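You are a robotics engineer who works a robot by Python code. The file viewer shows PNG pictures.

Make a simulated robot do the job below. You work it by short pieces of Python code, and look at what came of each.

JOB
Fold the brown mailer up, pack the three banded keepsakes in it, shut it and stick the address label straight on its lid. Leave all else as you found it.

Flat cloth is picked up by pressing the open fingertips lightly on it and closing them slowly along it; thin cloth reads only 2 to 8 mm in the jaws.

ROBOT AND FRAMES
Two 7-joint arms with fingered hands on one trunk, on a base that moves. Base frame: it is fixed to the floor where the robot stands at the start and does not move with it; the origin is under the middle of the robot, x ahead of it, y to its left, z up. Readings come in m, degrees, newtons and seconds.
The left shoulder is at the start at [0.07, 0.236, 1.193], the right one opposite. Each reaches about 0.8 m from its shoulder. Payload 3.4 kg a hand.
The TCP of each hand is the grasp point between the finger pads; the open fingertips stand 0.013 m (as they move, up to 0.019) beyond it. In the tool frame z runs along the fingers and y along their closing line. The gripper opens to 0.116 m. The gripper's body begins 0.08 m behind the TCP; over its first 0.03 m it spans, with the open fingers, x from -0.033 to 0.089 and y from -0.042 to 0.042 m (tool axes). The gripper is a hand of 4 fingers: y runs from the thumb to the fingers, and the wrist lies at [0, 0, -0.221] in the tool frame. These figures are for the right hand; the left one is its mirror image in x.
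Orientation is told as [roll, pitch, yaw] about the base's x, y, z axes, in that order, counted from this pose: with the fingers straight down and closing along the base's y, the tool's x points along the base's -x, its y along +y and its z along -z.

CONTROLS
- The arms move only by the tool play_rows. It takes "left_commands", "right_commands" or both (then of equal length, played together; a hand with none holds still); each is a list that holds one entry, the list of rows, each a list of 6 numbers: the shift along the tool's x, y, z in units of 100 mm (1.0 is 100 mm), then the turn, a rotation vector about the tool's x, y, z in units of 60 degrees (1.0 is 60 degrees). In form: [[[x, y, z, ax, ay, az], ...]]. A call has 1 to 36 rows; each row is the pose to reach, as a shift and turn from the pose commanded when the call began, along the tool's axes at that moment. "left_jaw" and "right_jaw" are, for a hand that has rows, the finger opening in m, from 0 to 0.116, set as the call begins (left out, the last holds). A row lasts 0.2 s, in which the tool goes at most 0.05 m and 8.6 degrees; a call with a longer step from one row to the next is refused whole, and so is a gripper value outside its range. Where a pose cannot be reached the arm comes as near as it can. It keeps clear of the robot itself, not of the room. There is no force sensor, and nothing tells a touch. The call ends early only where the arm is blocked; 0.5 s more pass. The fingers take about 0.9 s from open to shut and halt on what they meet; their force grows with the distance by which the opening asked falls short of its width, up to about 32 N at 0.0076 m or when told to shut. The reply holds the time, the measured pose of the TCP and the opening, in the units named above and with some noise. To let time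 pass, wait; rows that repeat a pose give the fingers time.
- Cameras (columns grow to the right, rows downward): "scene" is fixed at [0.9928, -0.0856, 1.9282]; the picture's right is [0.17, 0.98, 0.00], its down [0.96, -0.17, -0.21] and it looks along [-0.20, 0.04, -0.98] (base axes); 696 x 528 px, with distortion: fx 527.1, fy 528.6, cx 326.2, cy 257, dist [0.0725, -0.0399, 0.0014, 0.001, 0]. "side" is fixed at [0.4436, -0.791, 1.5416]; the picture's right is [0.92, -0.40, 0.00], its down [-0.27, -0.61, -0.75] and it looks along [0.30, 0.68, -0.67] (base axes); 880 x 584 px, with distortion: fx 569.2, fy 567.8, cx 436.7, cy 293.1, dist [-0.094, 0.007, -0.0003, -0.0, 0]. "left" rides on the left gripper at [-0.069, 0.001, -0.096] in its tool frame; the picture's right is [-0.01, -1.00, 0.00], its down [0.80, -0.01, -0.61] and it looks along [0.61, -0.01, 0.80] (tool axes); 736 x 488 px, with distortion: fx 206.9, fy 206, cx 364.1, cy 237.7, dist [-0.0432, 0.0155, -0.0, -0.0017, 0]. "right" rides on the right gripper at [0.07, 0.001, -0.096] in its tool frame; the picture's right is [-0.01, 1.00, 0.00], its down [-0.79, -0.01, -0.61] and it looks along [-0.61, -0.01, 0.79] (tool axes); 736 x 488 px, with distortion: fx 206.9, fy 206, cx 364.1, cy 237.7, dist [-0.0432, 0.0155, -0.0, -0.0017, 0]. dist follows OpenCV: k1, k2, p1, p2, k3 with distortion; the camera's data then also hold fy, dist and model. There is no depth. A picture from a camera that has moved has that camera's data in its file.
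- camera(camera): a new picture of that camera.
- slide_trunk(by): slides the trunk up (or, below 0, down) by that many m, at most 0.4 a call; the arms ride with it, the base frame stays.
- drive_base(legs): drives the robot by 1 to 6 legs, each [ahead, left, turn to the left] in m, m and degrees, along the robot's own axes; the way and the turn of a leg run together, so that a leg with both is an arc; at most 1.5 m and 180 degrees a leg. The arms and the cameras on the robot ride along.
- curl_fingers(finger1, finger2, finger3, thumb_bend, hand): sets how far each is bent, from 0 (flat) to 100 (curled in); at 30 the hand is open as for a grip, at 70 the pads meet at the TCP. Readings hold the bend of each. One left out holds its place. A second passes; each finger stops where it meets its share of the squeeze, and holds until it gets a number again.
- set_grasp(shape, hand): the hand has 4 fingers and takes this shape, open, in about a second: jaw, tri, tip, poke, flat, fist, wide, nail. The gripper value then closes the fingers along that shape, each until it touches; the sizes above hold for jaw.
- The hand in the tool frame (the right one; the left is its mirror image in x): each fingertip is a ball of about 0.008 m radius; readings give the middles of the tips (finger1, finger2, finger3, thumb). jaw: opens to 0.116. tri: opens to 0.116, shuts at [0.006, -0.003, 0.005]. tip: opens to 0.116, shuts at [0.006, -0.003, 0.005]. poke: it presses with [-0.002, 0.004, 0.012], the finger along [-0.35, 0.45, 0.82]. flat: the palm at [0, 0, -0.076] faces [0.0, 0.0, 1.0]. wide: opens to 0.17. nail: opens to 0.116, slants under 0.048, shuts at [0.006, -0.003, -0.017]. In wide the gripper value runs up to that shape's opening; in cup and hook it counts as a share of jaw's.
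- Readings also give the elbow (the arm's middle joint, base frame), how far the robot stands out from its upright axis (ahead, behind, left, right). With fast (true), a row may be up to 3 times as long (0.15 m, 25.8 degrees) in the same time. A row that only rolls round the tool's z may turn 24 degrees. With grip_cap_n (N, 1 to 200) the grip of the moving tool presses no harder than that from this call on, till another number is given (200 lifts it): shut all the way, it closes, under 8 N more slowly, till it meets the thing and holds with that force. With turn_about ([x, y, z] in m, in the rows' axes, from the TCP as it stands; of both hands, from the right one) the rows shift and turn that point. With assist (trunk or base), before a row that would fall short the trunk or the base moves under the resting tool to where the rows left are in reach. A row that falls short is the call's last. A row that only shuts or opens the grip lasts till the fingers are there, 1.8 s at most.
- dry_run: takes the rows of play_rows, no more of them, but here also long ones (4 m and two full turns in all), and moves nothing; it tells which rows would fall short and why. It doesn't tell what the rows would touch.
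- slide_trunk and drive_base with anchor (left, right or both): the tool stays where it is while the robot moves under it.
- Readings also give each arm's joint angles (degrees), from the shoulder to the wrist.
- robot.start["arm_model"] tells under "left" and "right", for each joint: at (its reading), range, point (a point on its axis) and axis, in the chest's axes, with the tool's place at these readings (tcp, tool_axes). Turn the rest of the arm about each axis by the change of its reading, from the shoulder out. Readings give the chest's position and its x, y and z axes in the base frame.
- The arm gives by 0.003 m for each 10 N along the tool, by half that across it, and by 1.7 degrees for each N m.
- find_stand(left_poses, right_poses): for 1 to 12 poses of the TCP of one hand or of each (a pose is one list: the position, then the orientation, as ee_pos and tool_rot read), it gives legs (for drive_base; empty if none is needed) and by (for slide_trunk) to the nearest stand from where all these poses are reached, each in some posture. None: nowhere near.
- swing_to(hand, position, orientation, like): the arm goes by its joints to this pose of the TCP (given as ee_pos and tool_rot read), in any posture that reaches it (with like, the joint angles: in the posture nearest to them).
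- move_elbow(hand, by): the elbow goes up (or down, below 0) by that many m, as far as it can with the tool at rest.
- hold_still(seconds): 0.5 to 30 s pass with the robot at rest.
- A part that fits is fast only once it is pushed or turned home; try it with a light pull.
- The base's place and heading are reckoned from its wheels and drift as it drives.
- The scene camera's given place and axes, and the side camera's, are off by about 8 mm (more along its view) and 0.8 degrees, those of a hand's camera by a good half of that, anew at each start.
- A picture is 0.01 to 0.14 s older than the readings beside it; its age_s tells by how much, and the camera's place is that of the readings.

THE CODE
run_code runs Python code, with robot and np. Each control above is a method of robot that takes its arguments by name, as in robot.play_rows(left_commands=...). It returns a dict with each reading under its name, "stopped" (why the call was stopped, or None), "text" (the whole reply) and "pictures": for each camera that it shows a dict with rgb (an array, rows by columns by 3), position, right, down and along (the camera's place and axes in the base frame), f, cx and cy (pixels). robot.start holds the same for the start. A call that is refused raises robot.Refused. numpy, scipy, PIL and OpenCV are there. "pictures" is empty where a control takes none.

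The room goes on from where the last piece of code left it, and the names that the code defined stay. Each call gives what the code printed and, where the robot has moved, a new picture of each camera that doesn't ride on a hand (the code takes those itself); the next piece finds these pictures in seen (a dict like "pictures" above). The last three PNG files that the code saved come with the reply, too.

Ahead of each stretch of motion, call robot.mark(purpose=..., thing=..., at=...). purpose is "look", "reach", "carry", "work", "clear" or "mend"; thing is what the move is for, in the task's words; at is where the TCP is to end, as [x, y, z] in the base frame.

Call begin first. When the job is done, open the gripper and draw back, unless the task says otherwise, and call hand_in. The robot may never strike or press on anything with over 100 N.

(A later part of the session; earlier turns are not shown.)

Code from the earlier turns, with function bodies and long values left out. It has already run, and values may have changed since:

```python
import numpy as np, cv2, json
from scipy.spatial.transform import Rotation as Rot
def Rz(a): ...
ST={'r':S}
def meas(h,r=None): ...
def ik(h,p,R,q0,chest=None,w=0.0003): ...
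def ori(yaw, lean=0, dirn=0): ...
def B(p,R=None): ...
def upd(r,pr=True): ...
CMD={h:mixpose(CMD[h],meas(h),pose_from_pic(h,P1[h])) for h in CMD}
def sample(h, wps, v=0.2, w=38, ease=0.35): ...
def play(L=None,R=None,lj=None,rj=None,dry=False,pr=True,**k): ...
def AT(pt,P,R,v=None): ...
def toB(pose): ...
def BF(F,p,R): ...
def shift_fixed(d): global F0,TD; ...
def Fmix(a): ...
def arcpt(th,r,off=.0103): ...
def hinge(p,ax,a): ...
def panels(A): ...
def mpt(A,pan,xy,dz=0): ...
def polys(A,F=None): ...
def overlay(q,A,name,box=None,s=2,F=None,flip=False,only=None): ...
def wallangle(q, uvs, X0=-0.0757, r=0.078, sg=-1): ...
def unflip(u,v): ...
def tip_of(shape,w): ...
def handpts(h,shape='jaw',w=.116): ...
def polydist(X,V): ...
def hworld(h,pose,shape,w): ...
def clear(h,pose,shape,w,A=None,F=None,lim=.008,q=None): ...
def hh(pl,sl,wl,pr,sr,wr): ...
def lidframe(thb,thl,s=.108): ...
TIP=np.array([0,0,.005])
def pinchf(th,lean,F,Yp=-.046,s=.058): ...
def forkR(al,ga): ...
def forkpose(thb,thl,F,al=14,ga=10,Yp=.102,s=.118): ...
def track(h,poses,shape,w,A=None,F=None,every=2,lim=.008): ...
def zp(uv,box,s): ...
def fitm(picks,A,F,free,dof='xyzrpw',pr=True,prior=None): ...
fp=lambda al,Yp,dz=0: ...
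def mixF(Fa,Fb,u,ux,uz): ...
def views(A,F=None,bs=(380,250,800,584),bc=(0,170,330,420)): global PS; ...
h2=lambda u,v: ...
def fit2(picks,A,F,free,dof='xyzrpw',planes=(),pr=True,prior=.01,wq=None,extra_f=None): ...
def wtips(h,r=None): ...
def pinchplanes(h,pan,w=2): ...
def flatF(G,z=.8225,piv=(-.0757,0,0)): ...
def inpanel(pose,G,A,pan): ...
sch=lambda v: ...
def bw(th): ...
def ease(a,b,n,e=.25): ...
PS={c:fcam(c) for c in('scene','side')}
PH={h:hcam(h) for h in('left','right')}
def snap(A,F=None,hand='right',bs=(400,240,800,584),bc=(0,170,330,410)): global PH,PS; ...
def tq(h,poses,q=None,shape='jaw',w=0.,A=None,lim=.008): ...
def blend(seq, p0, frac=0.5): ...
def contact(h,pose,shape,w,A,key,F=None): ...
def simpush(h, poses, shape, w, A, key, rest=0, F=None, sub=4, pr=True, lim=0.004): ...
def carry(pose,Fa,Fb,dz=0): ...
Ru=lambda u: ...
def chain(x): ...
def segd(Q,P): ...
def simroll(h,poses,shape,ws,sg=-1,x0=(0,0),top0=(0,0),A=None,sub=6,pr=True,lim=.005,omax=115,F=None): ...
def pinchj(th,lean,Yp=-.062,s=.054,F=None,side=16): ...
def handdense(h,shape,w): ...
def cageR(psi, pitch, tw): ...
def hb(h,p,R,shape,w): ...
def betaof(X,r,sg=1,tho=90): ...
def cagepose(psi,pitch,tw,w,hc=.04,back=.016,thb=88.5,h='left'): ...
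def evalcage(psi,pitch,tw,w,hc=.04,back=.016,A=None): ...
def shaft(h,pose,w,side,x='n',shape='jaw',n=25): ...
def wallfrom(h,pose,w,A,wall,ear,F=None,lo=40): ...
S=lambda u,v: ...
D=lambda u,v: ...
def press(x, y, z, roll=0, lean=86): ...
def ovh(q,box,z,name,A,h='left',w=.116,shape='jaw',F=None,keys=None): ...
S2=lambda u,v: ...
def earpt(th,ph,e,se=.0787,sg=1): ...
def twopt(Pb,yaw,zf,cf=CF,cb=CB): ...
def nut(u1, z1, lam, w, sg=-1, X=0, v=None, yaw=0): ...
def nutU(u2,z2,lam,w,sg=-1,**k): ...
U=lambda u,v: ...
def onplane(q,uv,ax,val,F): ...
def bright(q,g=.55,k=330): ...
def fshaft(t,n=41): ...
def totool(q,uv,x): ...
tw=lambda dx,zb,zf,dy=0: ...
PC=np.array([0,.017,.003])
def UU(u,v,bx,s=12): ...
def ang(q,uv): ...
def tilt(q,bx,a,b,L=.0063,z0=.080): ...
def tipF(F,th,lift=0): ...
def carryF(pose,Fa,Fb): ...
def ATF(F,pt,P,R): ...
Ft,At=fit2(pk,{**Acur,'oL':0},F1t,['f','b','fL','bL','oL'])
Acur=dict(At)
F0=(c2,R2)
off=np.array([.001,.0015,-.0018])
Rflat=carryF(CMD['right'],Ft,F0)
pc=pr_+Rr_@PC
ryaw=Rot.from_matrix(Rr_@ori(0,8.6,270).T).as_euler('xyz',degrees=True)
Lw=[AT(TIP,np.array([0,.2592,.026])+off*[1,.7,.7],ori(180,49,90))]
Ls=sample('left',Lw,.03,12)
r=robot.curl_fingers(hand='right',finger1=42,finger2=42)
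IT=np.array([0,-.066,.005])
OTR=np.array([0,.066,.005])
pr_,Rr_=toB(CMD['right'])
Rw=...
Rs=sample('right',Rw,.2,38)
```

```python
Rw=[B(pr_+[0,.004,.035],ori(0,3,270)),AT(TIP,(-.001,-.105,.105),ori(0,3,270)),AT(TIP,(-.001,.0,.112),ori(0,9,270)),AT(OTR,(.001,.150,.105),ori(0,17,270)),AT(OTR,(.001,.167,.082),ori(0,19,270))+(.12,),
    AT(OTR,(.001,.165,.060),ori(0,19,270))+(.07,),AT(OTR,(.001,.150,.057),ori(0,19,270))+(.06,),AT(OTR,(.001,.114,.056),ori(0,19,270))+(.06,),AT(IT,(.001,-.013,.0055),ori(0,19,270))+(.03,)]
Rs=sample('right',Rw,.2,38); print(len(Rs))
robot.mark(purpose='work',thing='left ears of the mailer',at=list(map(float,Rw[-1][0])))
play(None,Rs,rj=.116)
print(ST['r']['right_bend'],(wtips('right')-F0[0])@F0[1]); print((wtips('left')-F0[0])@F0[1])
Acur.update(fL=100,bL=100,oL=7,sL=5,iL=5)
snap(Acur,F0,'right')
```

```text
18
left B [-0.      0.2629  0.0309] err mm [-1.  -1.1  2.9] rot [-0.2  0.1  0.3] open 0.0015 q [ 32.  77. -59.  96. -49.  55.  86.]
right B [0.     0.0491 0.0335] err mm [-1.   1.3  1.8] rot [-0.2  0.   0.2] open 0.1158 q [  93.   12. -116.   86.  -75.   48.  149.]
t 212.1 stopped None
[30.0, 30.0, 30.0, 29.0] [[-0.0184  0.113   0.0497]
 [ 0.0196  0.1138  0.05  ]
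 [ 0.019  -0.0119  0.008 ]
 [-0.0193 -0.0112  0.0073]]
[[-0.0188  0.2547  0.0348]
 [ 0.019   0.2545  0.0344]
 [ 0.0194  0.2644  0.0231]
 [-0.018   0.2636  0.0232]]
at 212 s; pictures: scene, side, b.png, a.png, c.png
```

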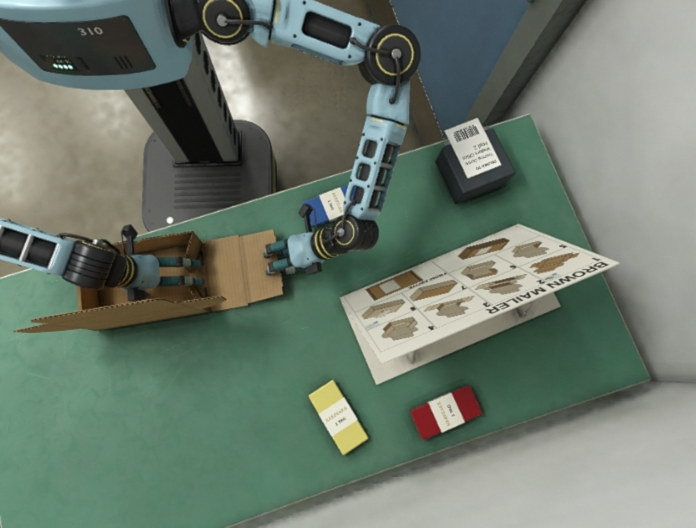

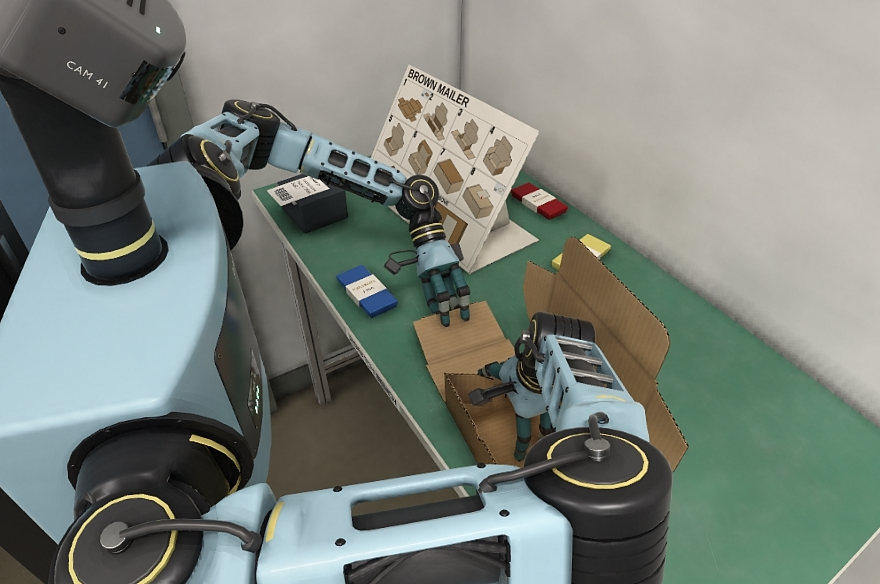

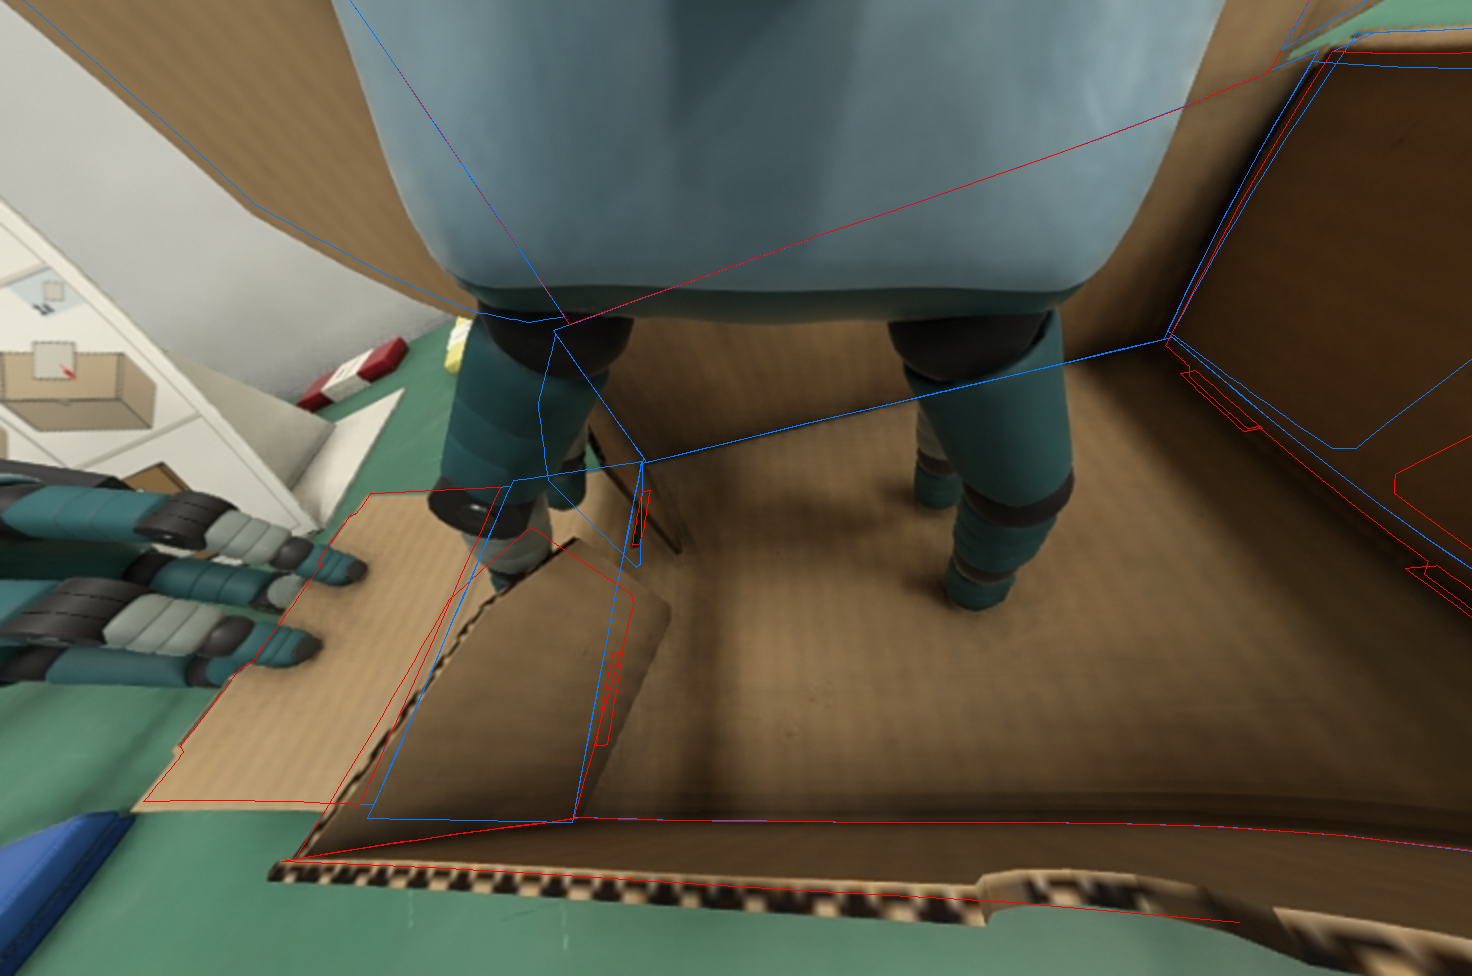

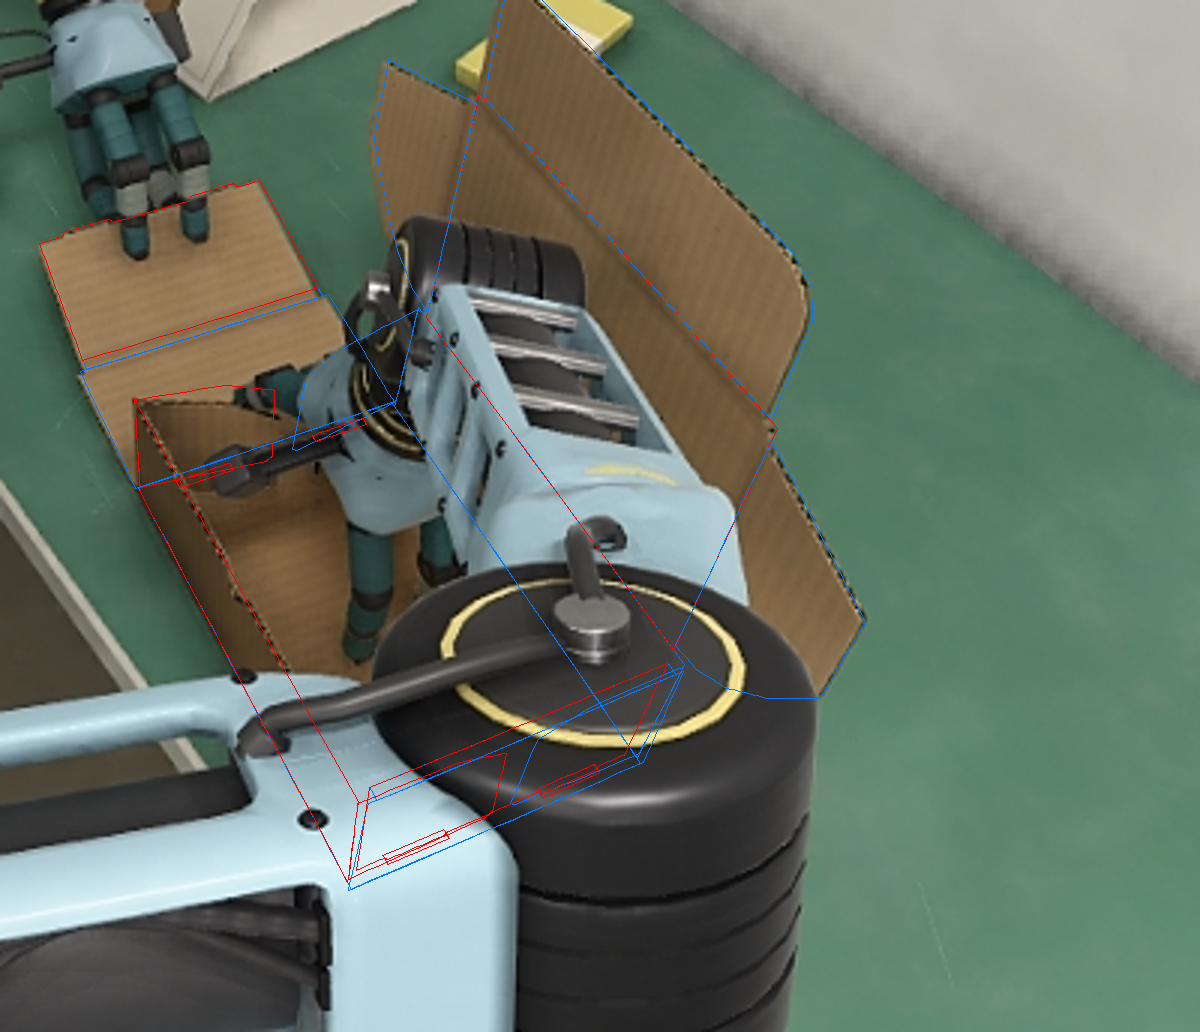

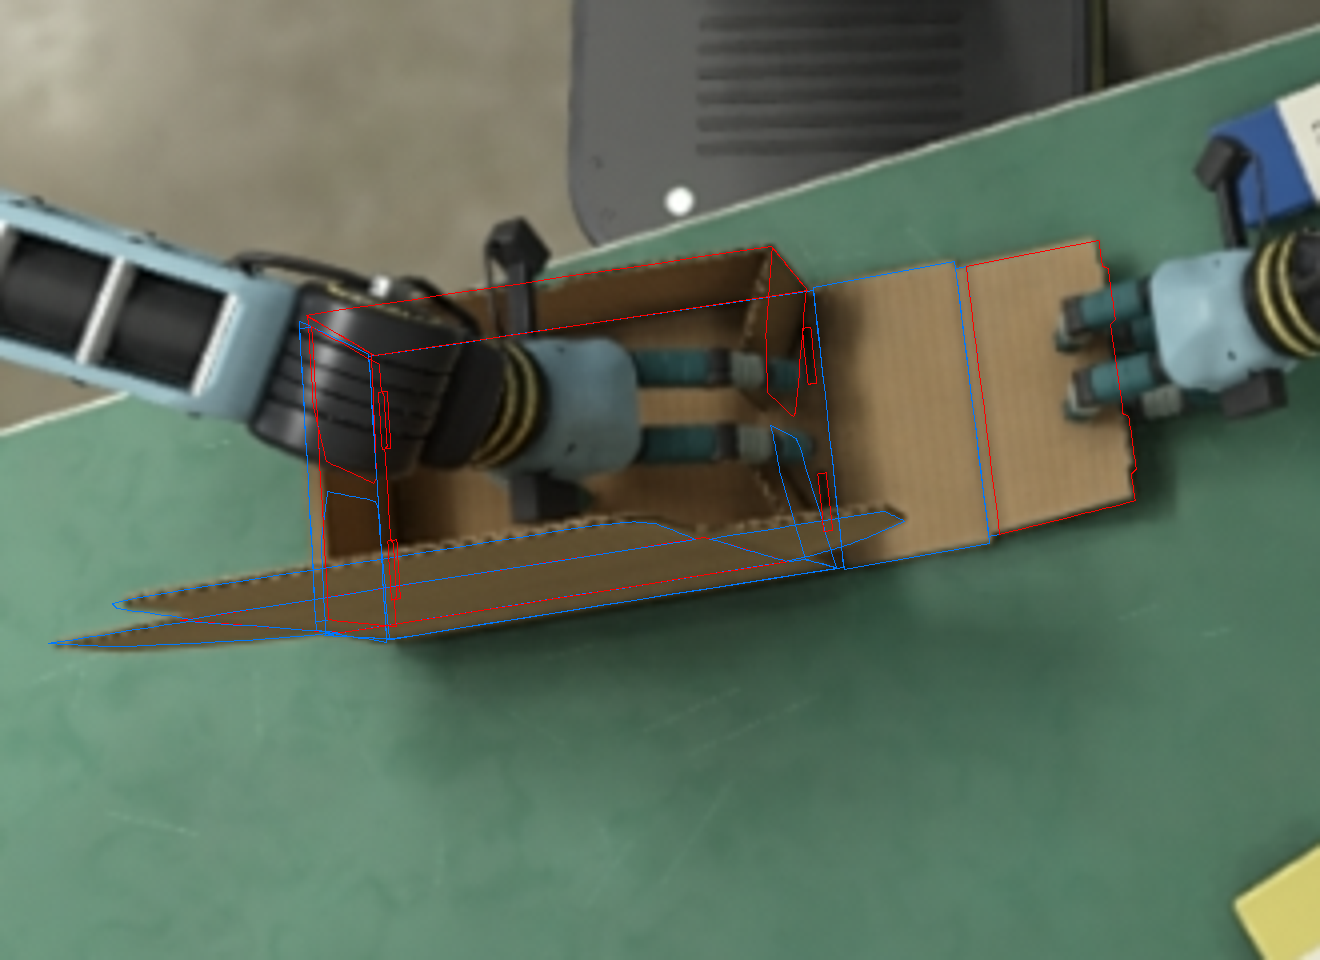

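```python
Acur.update(fL=110,bL=110)
def chainp(o,be,L2=.066):
    o_,g=np.radians([o,o+be]); return np.array([0,.118+.079*np.cos(o_)+L2*np.cos(g),-.001+.079*np.sin(o_)+L2*np.sin(g)])
us=np.linspace(0,1,9); st=[(7+69*u,10+20*u**.6,49-28*u**1.3) for u in us]
seq=[AT(TIP,chainp(o,be)+[.001,.001,-.0018],ori(180,la,90)) for o,be,la in st]
Lw=blend(seq,CMD['left']); Ls=sample('left',Lw,.085,30); print(len(Ls))
Rw=[AT(IT,(.001,-.0153,.0052),ori(0,36,270))]; Rs0=sample('right',Rw,.1,22); Rs=[CMD['right']]*(len(Ls)-len(Rs0)+2)+Rs0; print(len(Rs0))
q=ST['r']['left_joint angles']
for (o,be,la),p in zip(st[1:],Lw):
    q,e,a=ik('left',*p,q); print(round(o),round(be),round(la),q.round(0),round(e,1),clear('left',p,'jaw',0.,{**Acur,'oL':o,'sL':be/2,'iL':be/2},F0,lim=.012,q=q))
def handgap(pl,wl,pr,wr,sl='jaw',sr='jaw'):
    X,r,N=hworld('left',pl,sl,wl); Y,s,M=hworld('right',pr,sr,wr); d=np.linalg.norm(X[:,None]-Y[None],axis=2)-r[:,None]-s[None]; i,j=np.unravel_index(d.argmin(),d.shape); return round(d[i,j]*1000),N[i],M[j]
print([handgap(a,0.,b,.116) for a,b in list(zip(Ls,Rs))[-6:]])
track('right',Rs0,'jaw',.116,Acur,F0,every=2,lim=.012)
play(Ls,Rs,dry=True)
```

```text
mismatch [-0.  -0.3 -1.4] [-0.  0.  0.]
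14
6
16 16 47 [ 35.  78. -58.  99. -53.  57.  94.] 0.0 ['iL:tip+c -4']
24 19 44 [ 38.  79. -57. 104. -58.  57. 102.] 0.0 ['iL:tip+c -3']
33 21 41 [ 42.  78. -57. 108. -65.  59. 112.] 0.0 ['iL:tip+c -2']
42 23 38 [ 46.  76. -57. 112. -71.  62. 121.] 0.0 ['iL:tip+n -2']
50 25 34 [ 50.  72. -57. 114. -78.  67. 131.] 0.0 ['iL:tip+n -2']
59 27 30 [ 55.  67. -58. 115. -84.  72. 139.] 0.0 ['iL:tip-n -2']
67 28 25 [ 59.  60. -60. 115. -89.  77. 147.] 0.0 ['iL:tip-c -3']
76 30 21 [ 63.  53. -63. 114. -93.  82. 153.] 0.0 ['iL:tip-c -4']
[(76, np.str_('tip+n'), np.str_('mid+n')), (66, np.str_('tip+n'), np.str_('mid+n')), (55, np.str_('tip+c'), np.str_('mid+c')), (46, np.str_('tip+n'), np.str_('mid+n')), (38, np.str_('tip+n'), np.str_('mid+n')), (37, np.str_('tip+c'), np.str_('mid+c'))]
  r 0 [  91.   13. -116.   85.  -74.   47.  147.] 0.0 0.0 ['table:tip-c -0', 'base:tip-c -4', 'fL:mid+c -5', 'bL:mid+n -6']
  r 2 [  89.   19. -113.   88.  -72.   43.  141.] 0.0 0.0 ['table:tip-c -1', 'base:tip-c -4', 'fL:mid+c -4', 'bL:mid+n -5']
  r 4 [  85.   25. -109.   90.  -68.   41.  133.] 0.0 0.0 ['table:tip-c -0', 'base:tip-c -4', 'fL:tip+c 3', 'bL:tip+n 2']
  r 5 [  84.   26. -108.   90.  -68.   41.  132.] 0.0 0.0 ['table:tip-c -0', 'base:tip-c -4', 'fL:tip+c 5', 'bL:tip+n 5']
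16 rows: every row is in reach
left fingertips at the last pose, as now bent (base frame): [[0.738, -0.315, 0.965], [0.776, -0.316, 0.965], [0.777, -0.302, 0.96], [0.74, -0.301, 0.96]]
right fingertips at the last pose, as now bent (base frame): [[0.737, -0.335, 0.904], [0.775, -0.336, 0.904], [0.772, -0.443, 0.827], [0.734, -0.442, 0.827]]
at 212 s; pictures: scene, side
```

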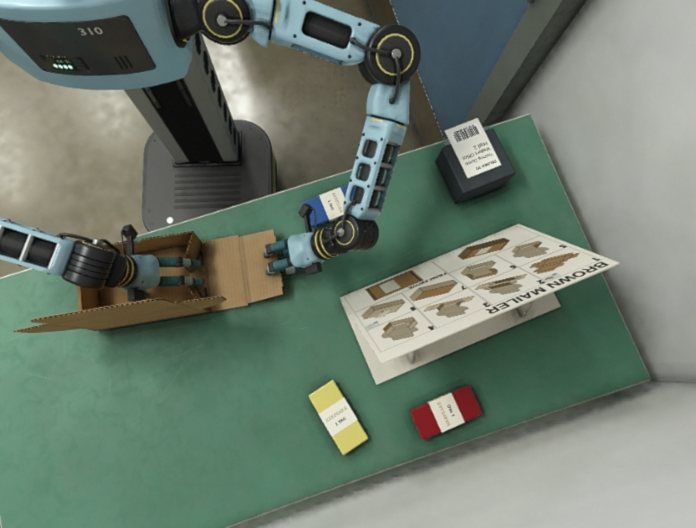

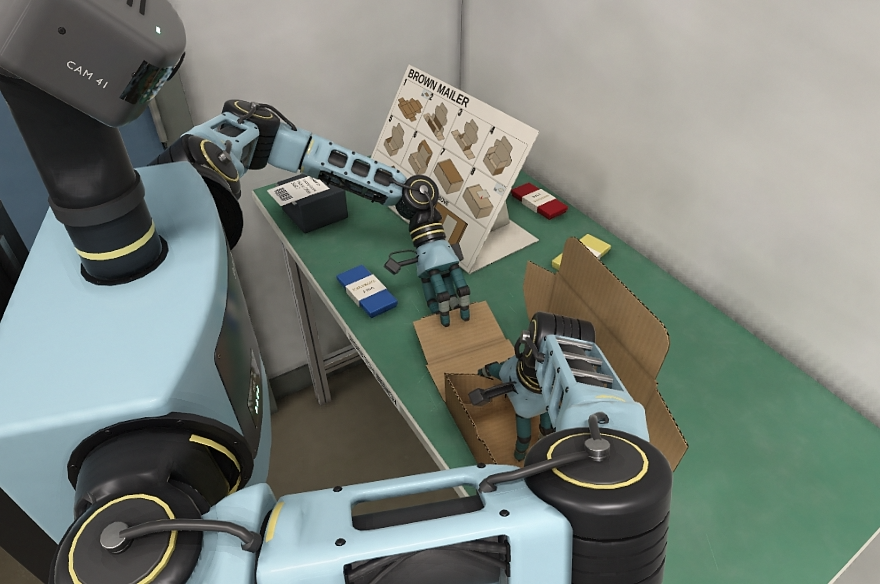

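```python
robot.mark(purpose='work',thing='left side panel of the mailer',at=list(map(float,Lw[-1][0])))
play(Ls,Rs)
print(ST['r']['right_bend'],(wtips('right')-F0[0])@F0[1]); print((wtips('left')-F0[0])@F0[1])
Acur.update(fL=85,bL=85,oL=76,sL=15,iL=15)
snap(Acur,F0,'right')
```

```text
left B [0.     0.1207 0.1465] err mm [-1.  -1.   4.5] rot [-0.  -0.2  0.1] open 0.0014 q [ 61.  54. -61. 116. -94.  83. 154.]
right B [-0.0018  0.0342  0.0505] err mm [-2.8 -1.   2.5] rot [-1.1 -0.3  0.3] open 0.1144 q [  86.   26. -110.   92.  -69.   40.  135.]
t 216.0 stopped None
[30.0, 31.0, 31.0, 31.0] [[-0.0213  0.0902  0.0851]
 [ 0.0168  0.0902  0.0842]
 [ 0.0181 -0.0163  0.0093]
 [-0.0196 -0.0169  0.009 ]]
[[-0.0188  0.1118  0.146 ]
 [ 0.0191  0.1113  0.1447]
 [ 0.0185  0.1255  0.142 ]
 [-0.0177  0.1255  0.1418]]
at 216 s; pictures: scene, side, b.png, a.png, c.png
```

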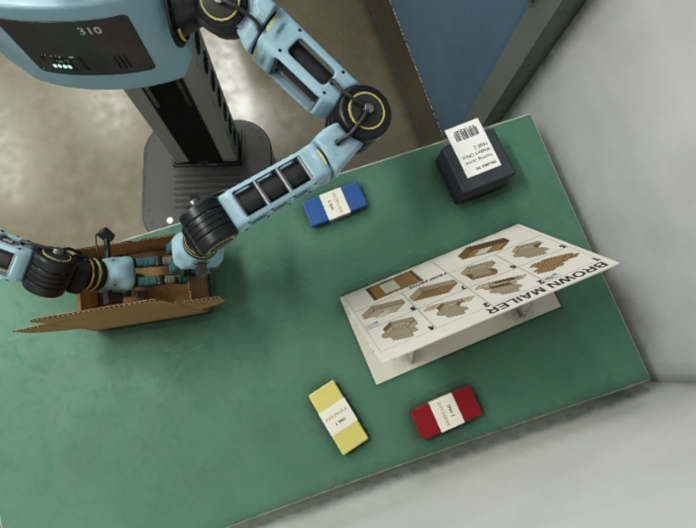

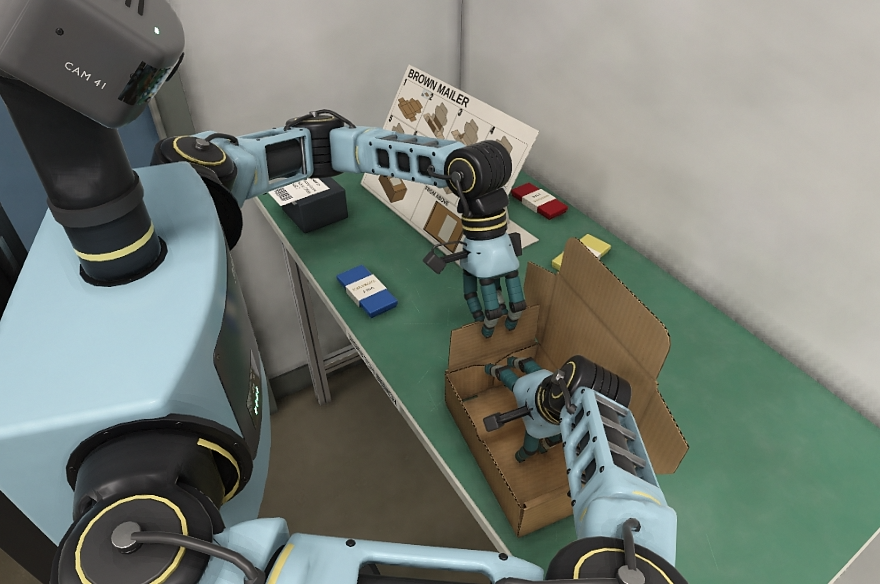

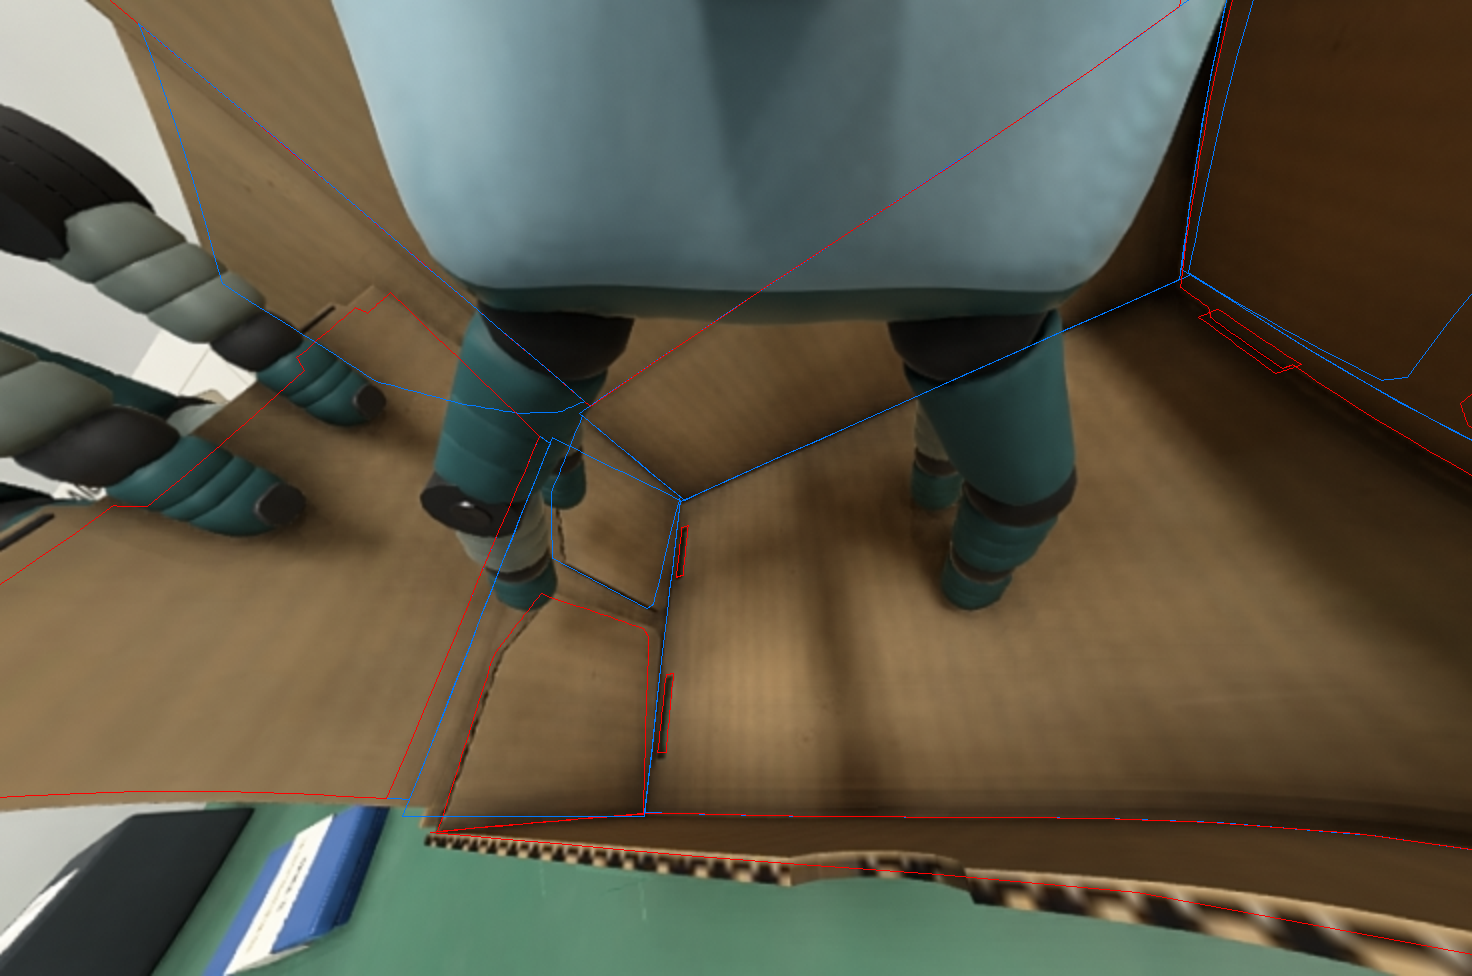

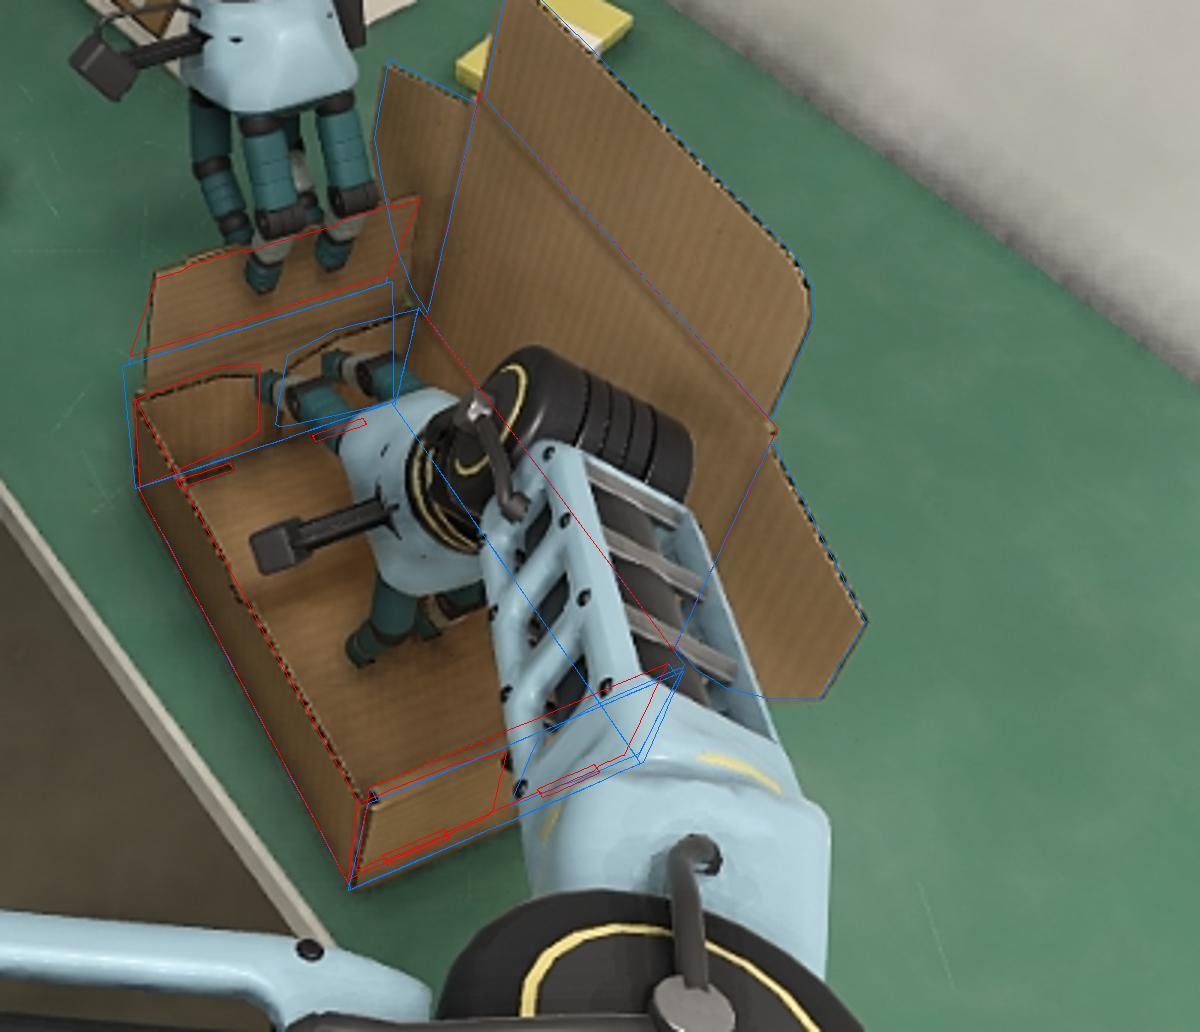

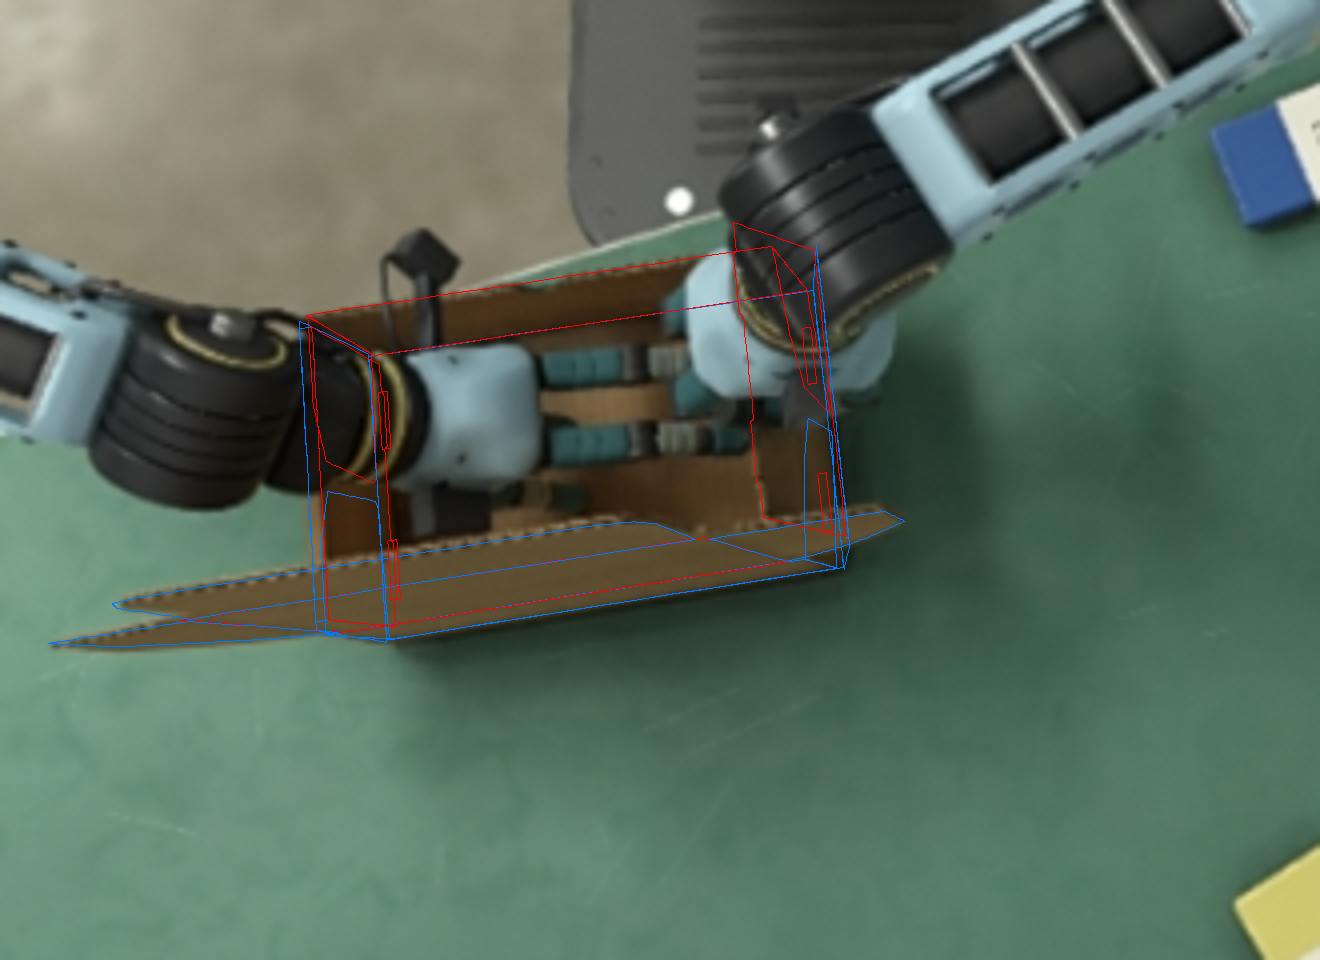

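```python
NU=lambda u,z,la,**k:nutU(u,z-.002,la,.06,sg=1,X=.001,**k)
Lw=[NU(-.010,.172,32),NU(-.070,.168,49),NU(-.119,.142,61),NU(-.118,.112,66)]
Ls=sample('left',Lw,.12,30); print(len(Ls))
Arest={**Acur,'oL':50,'sL':4,'iL':4}
track('left',Ls[5:],'jaw',.06,Arest,F0,every=1,lim=.015)
Rw=[AT(IT,(.001,-.018,.020),ori(0,34,270))]; Rs0=sample('right',Rw,.06,22); Rs=[CMD['right']]*(len(Ls)-len(Rs0))+Rs0; print(len(Rs0))
robot.mark(purpose='reach',thing='left side panel of the mailer',at=list(map(float,Lw[-1][0])))
play(Ls,Rs,lj=.06)
Acur=dict(Arest); Acur.update(fL=82,bL=82)
snap(Acur,F0,'left')
```

```text
11
  l 0 [ 45.  81. -57. 109. -54.  59. 108.] 0.0 0.0 []
  l 1 [ 42.  83. -57. 105. -45.  59.  97.] 0.0 0.0 []
  l 2 [ 39.  83. -58. 100. -37.  61.  87.] 0.0 0.0 ['iL:tip+n 14']
  l 3 [ 35.  80. -59.  94. -31.  62.  78.] 0.0 0.0 ['iL:tip+n 15']
  l 4 [ 33.  77. -59.  91. -28.  63.  73.] 0.0 0.0 []
  l 5 [ 32.  76. -59.  90. -28.  63.  72.] 0.0 0.0 []
3
left B [0.0009 0.2548 0.0788] err mm [-0.1 -1.2  1.5] rot [ 0.   0.1 -0. ] open 0.0594 q [ 26.  77. -53.  91. -29.  63.  73.]
right B [0.0007 0.035  0.0599] err mm [-0.3  1.1 -1.2] rot [-0.2  0.2 -0. ] open 0.1152 q [  88.   26. -110.   92.  -69.   42.  137.]
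t 218.9 stopped None
at 219 s; pictures: scene, side, b.png, a.png, c.png
```

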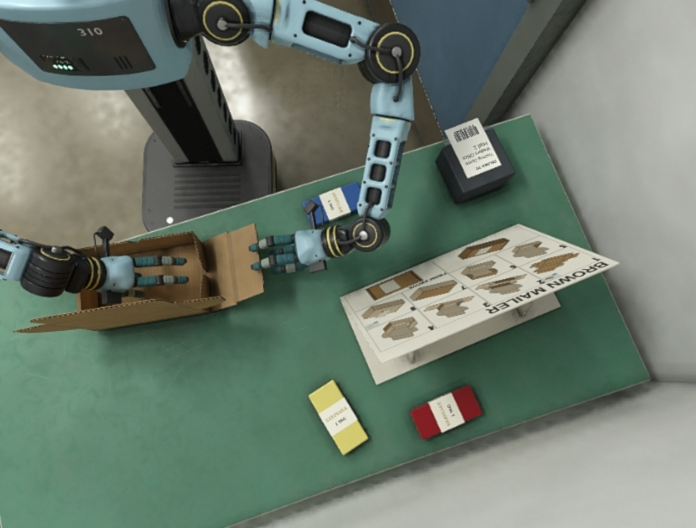

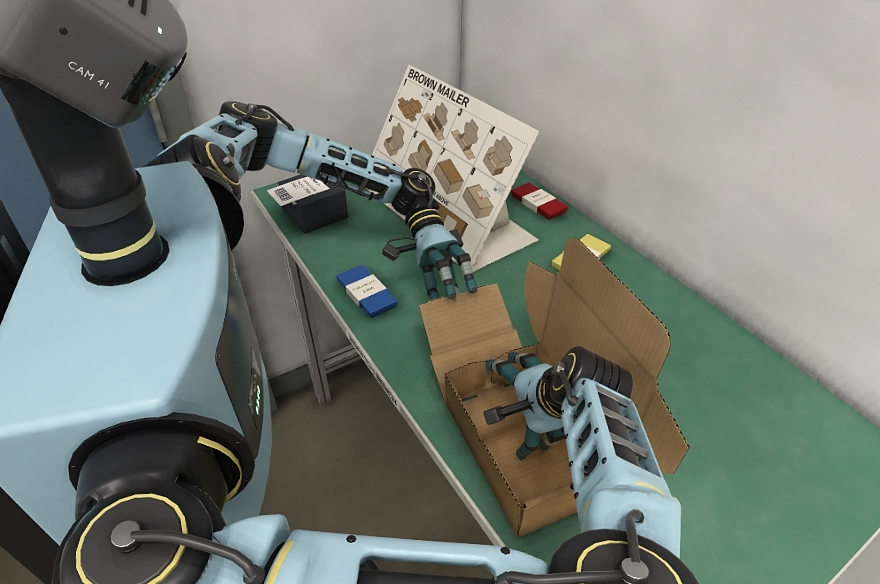

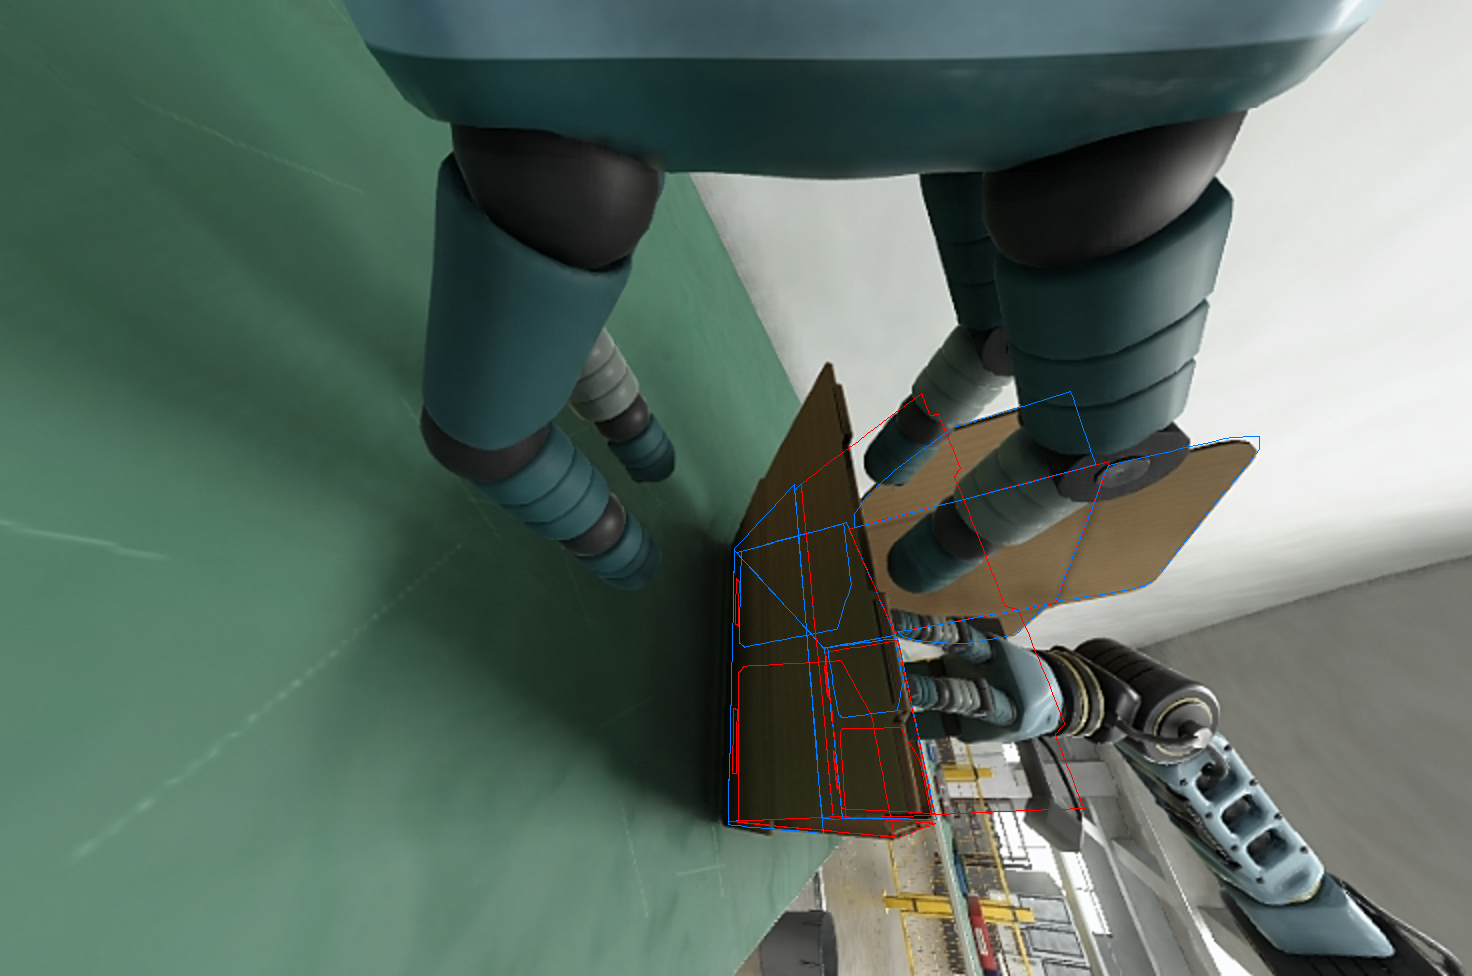

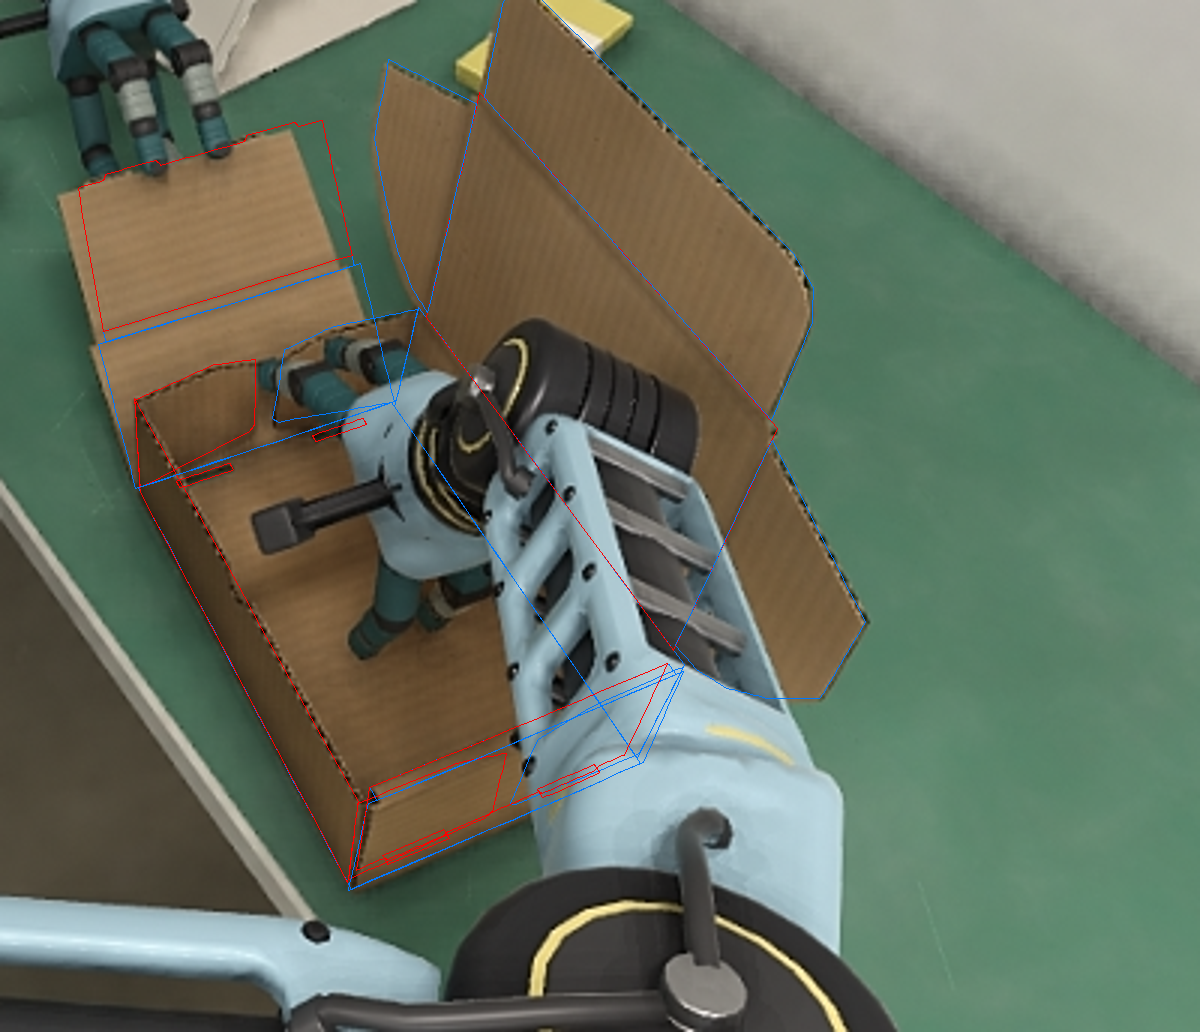

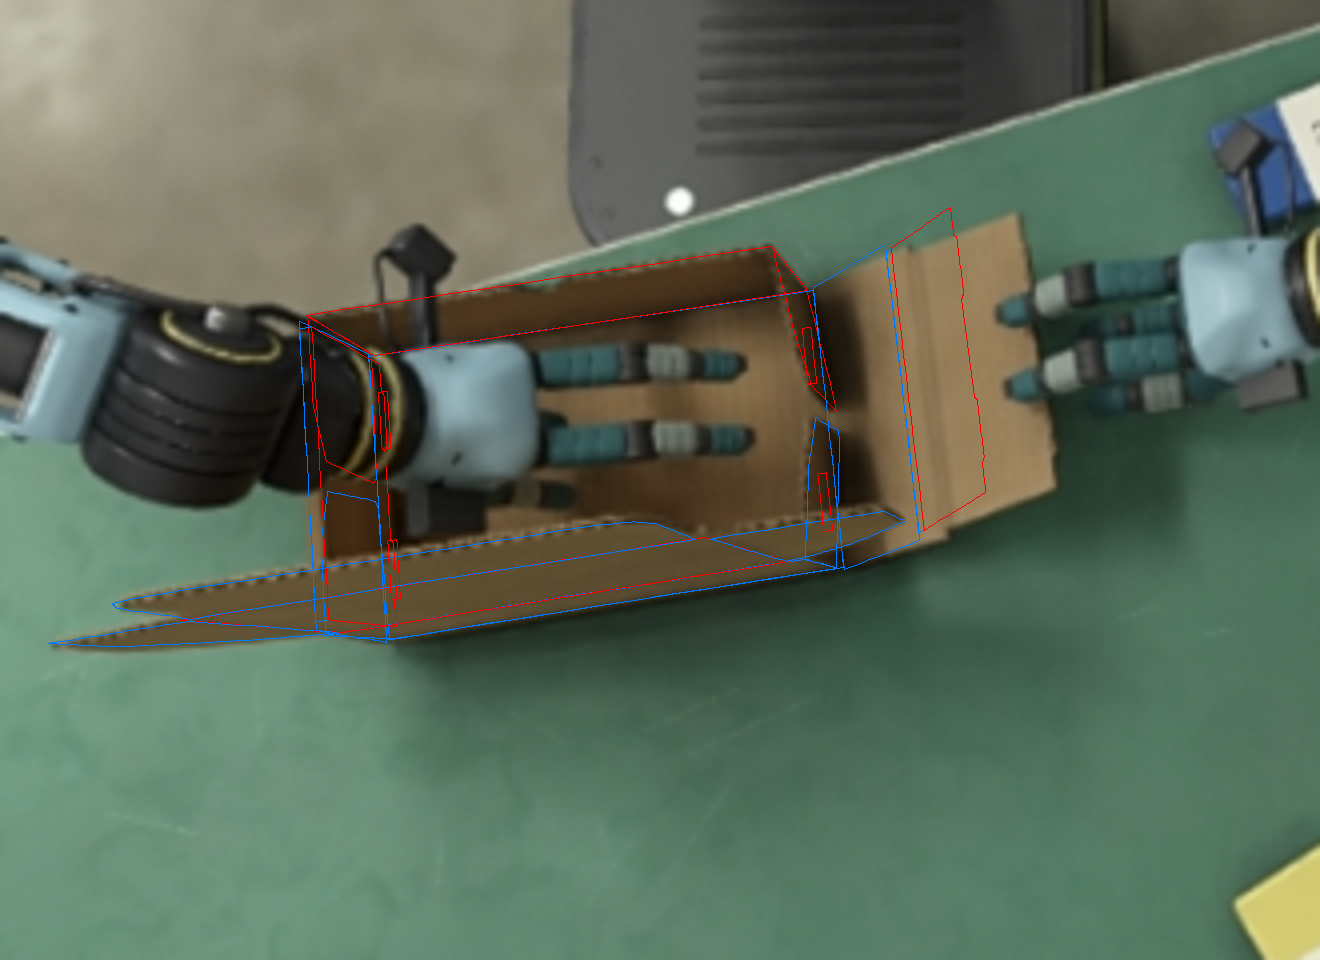

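```python
qs,qc,ql=PS['side'],PS['scene'],PH['left']
pk=[(qs,D(59,196),'iL',(-.070,.280)),(qs,D(290,130),'iL',(.070,.280)),(qs,D(89,347),'oL',(-.077,.197)),
(qc,S(1018,212),'iL',(-.070,.280)),(qc,S(1056,487),'iL',(.070,.280)),(qc,S(949,538),'oL',(.077,.197)),
(ql,unflip(830,363),'iL',(.070,.280)),(ql,unflip(933,824),'iL',(-.070,.280)),(ql,unflip(771,835),'oL',(-.077,.197))]
G,At=fit2(pk,Acur,F0,['oL','sL','iL'],dof='xy',prior=.05)
Acur=dict(At); print(mpt(Acur,'iL',(0,.280)),mpt(Acur,'iL',(0,.283))); print((wtips('left')-F0[0])@F0[1]); print(contact('left',meas('left'),'jaw',.06,Acur,'iL',F0))
overlay(bright(PH['right'],.7,330),Acur,'a.png',F=F0,flip=True)
```

```text
pose [ 0.7516 -0.4288  0.8225] [ 0.    0.   -1.47] {'oL': 35.8, 'sL': 3.1, 'iL': 3.1} res [1.7 0.5 0.9 0.4 0.3 0.6 2.7 1.9 2.6] []
[0.     0.244  0.1015] [0.     0.2462 0.1035]
[[-0.0178  0.2356  0.1106]
 [ 0.02    0.2348  0.1101]
 [ 0.0195  0.266   0.0426]
 [-0.0171  0.2667  0.0428]]
(np.float64(0.004308314309630241), np.str_('tip+n'), array([0.0199, 0.2798, 0.0136]))
at 219 s; pictures: a.png
```

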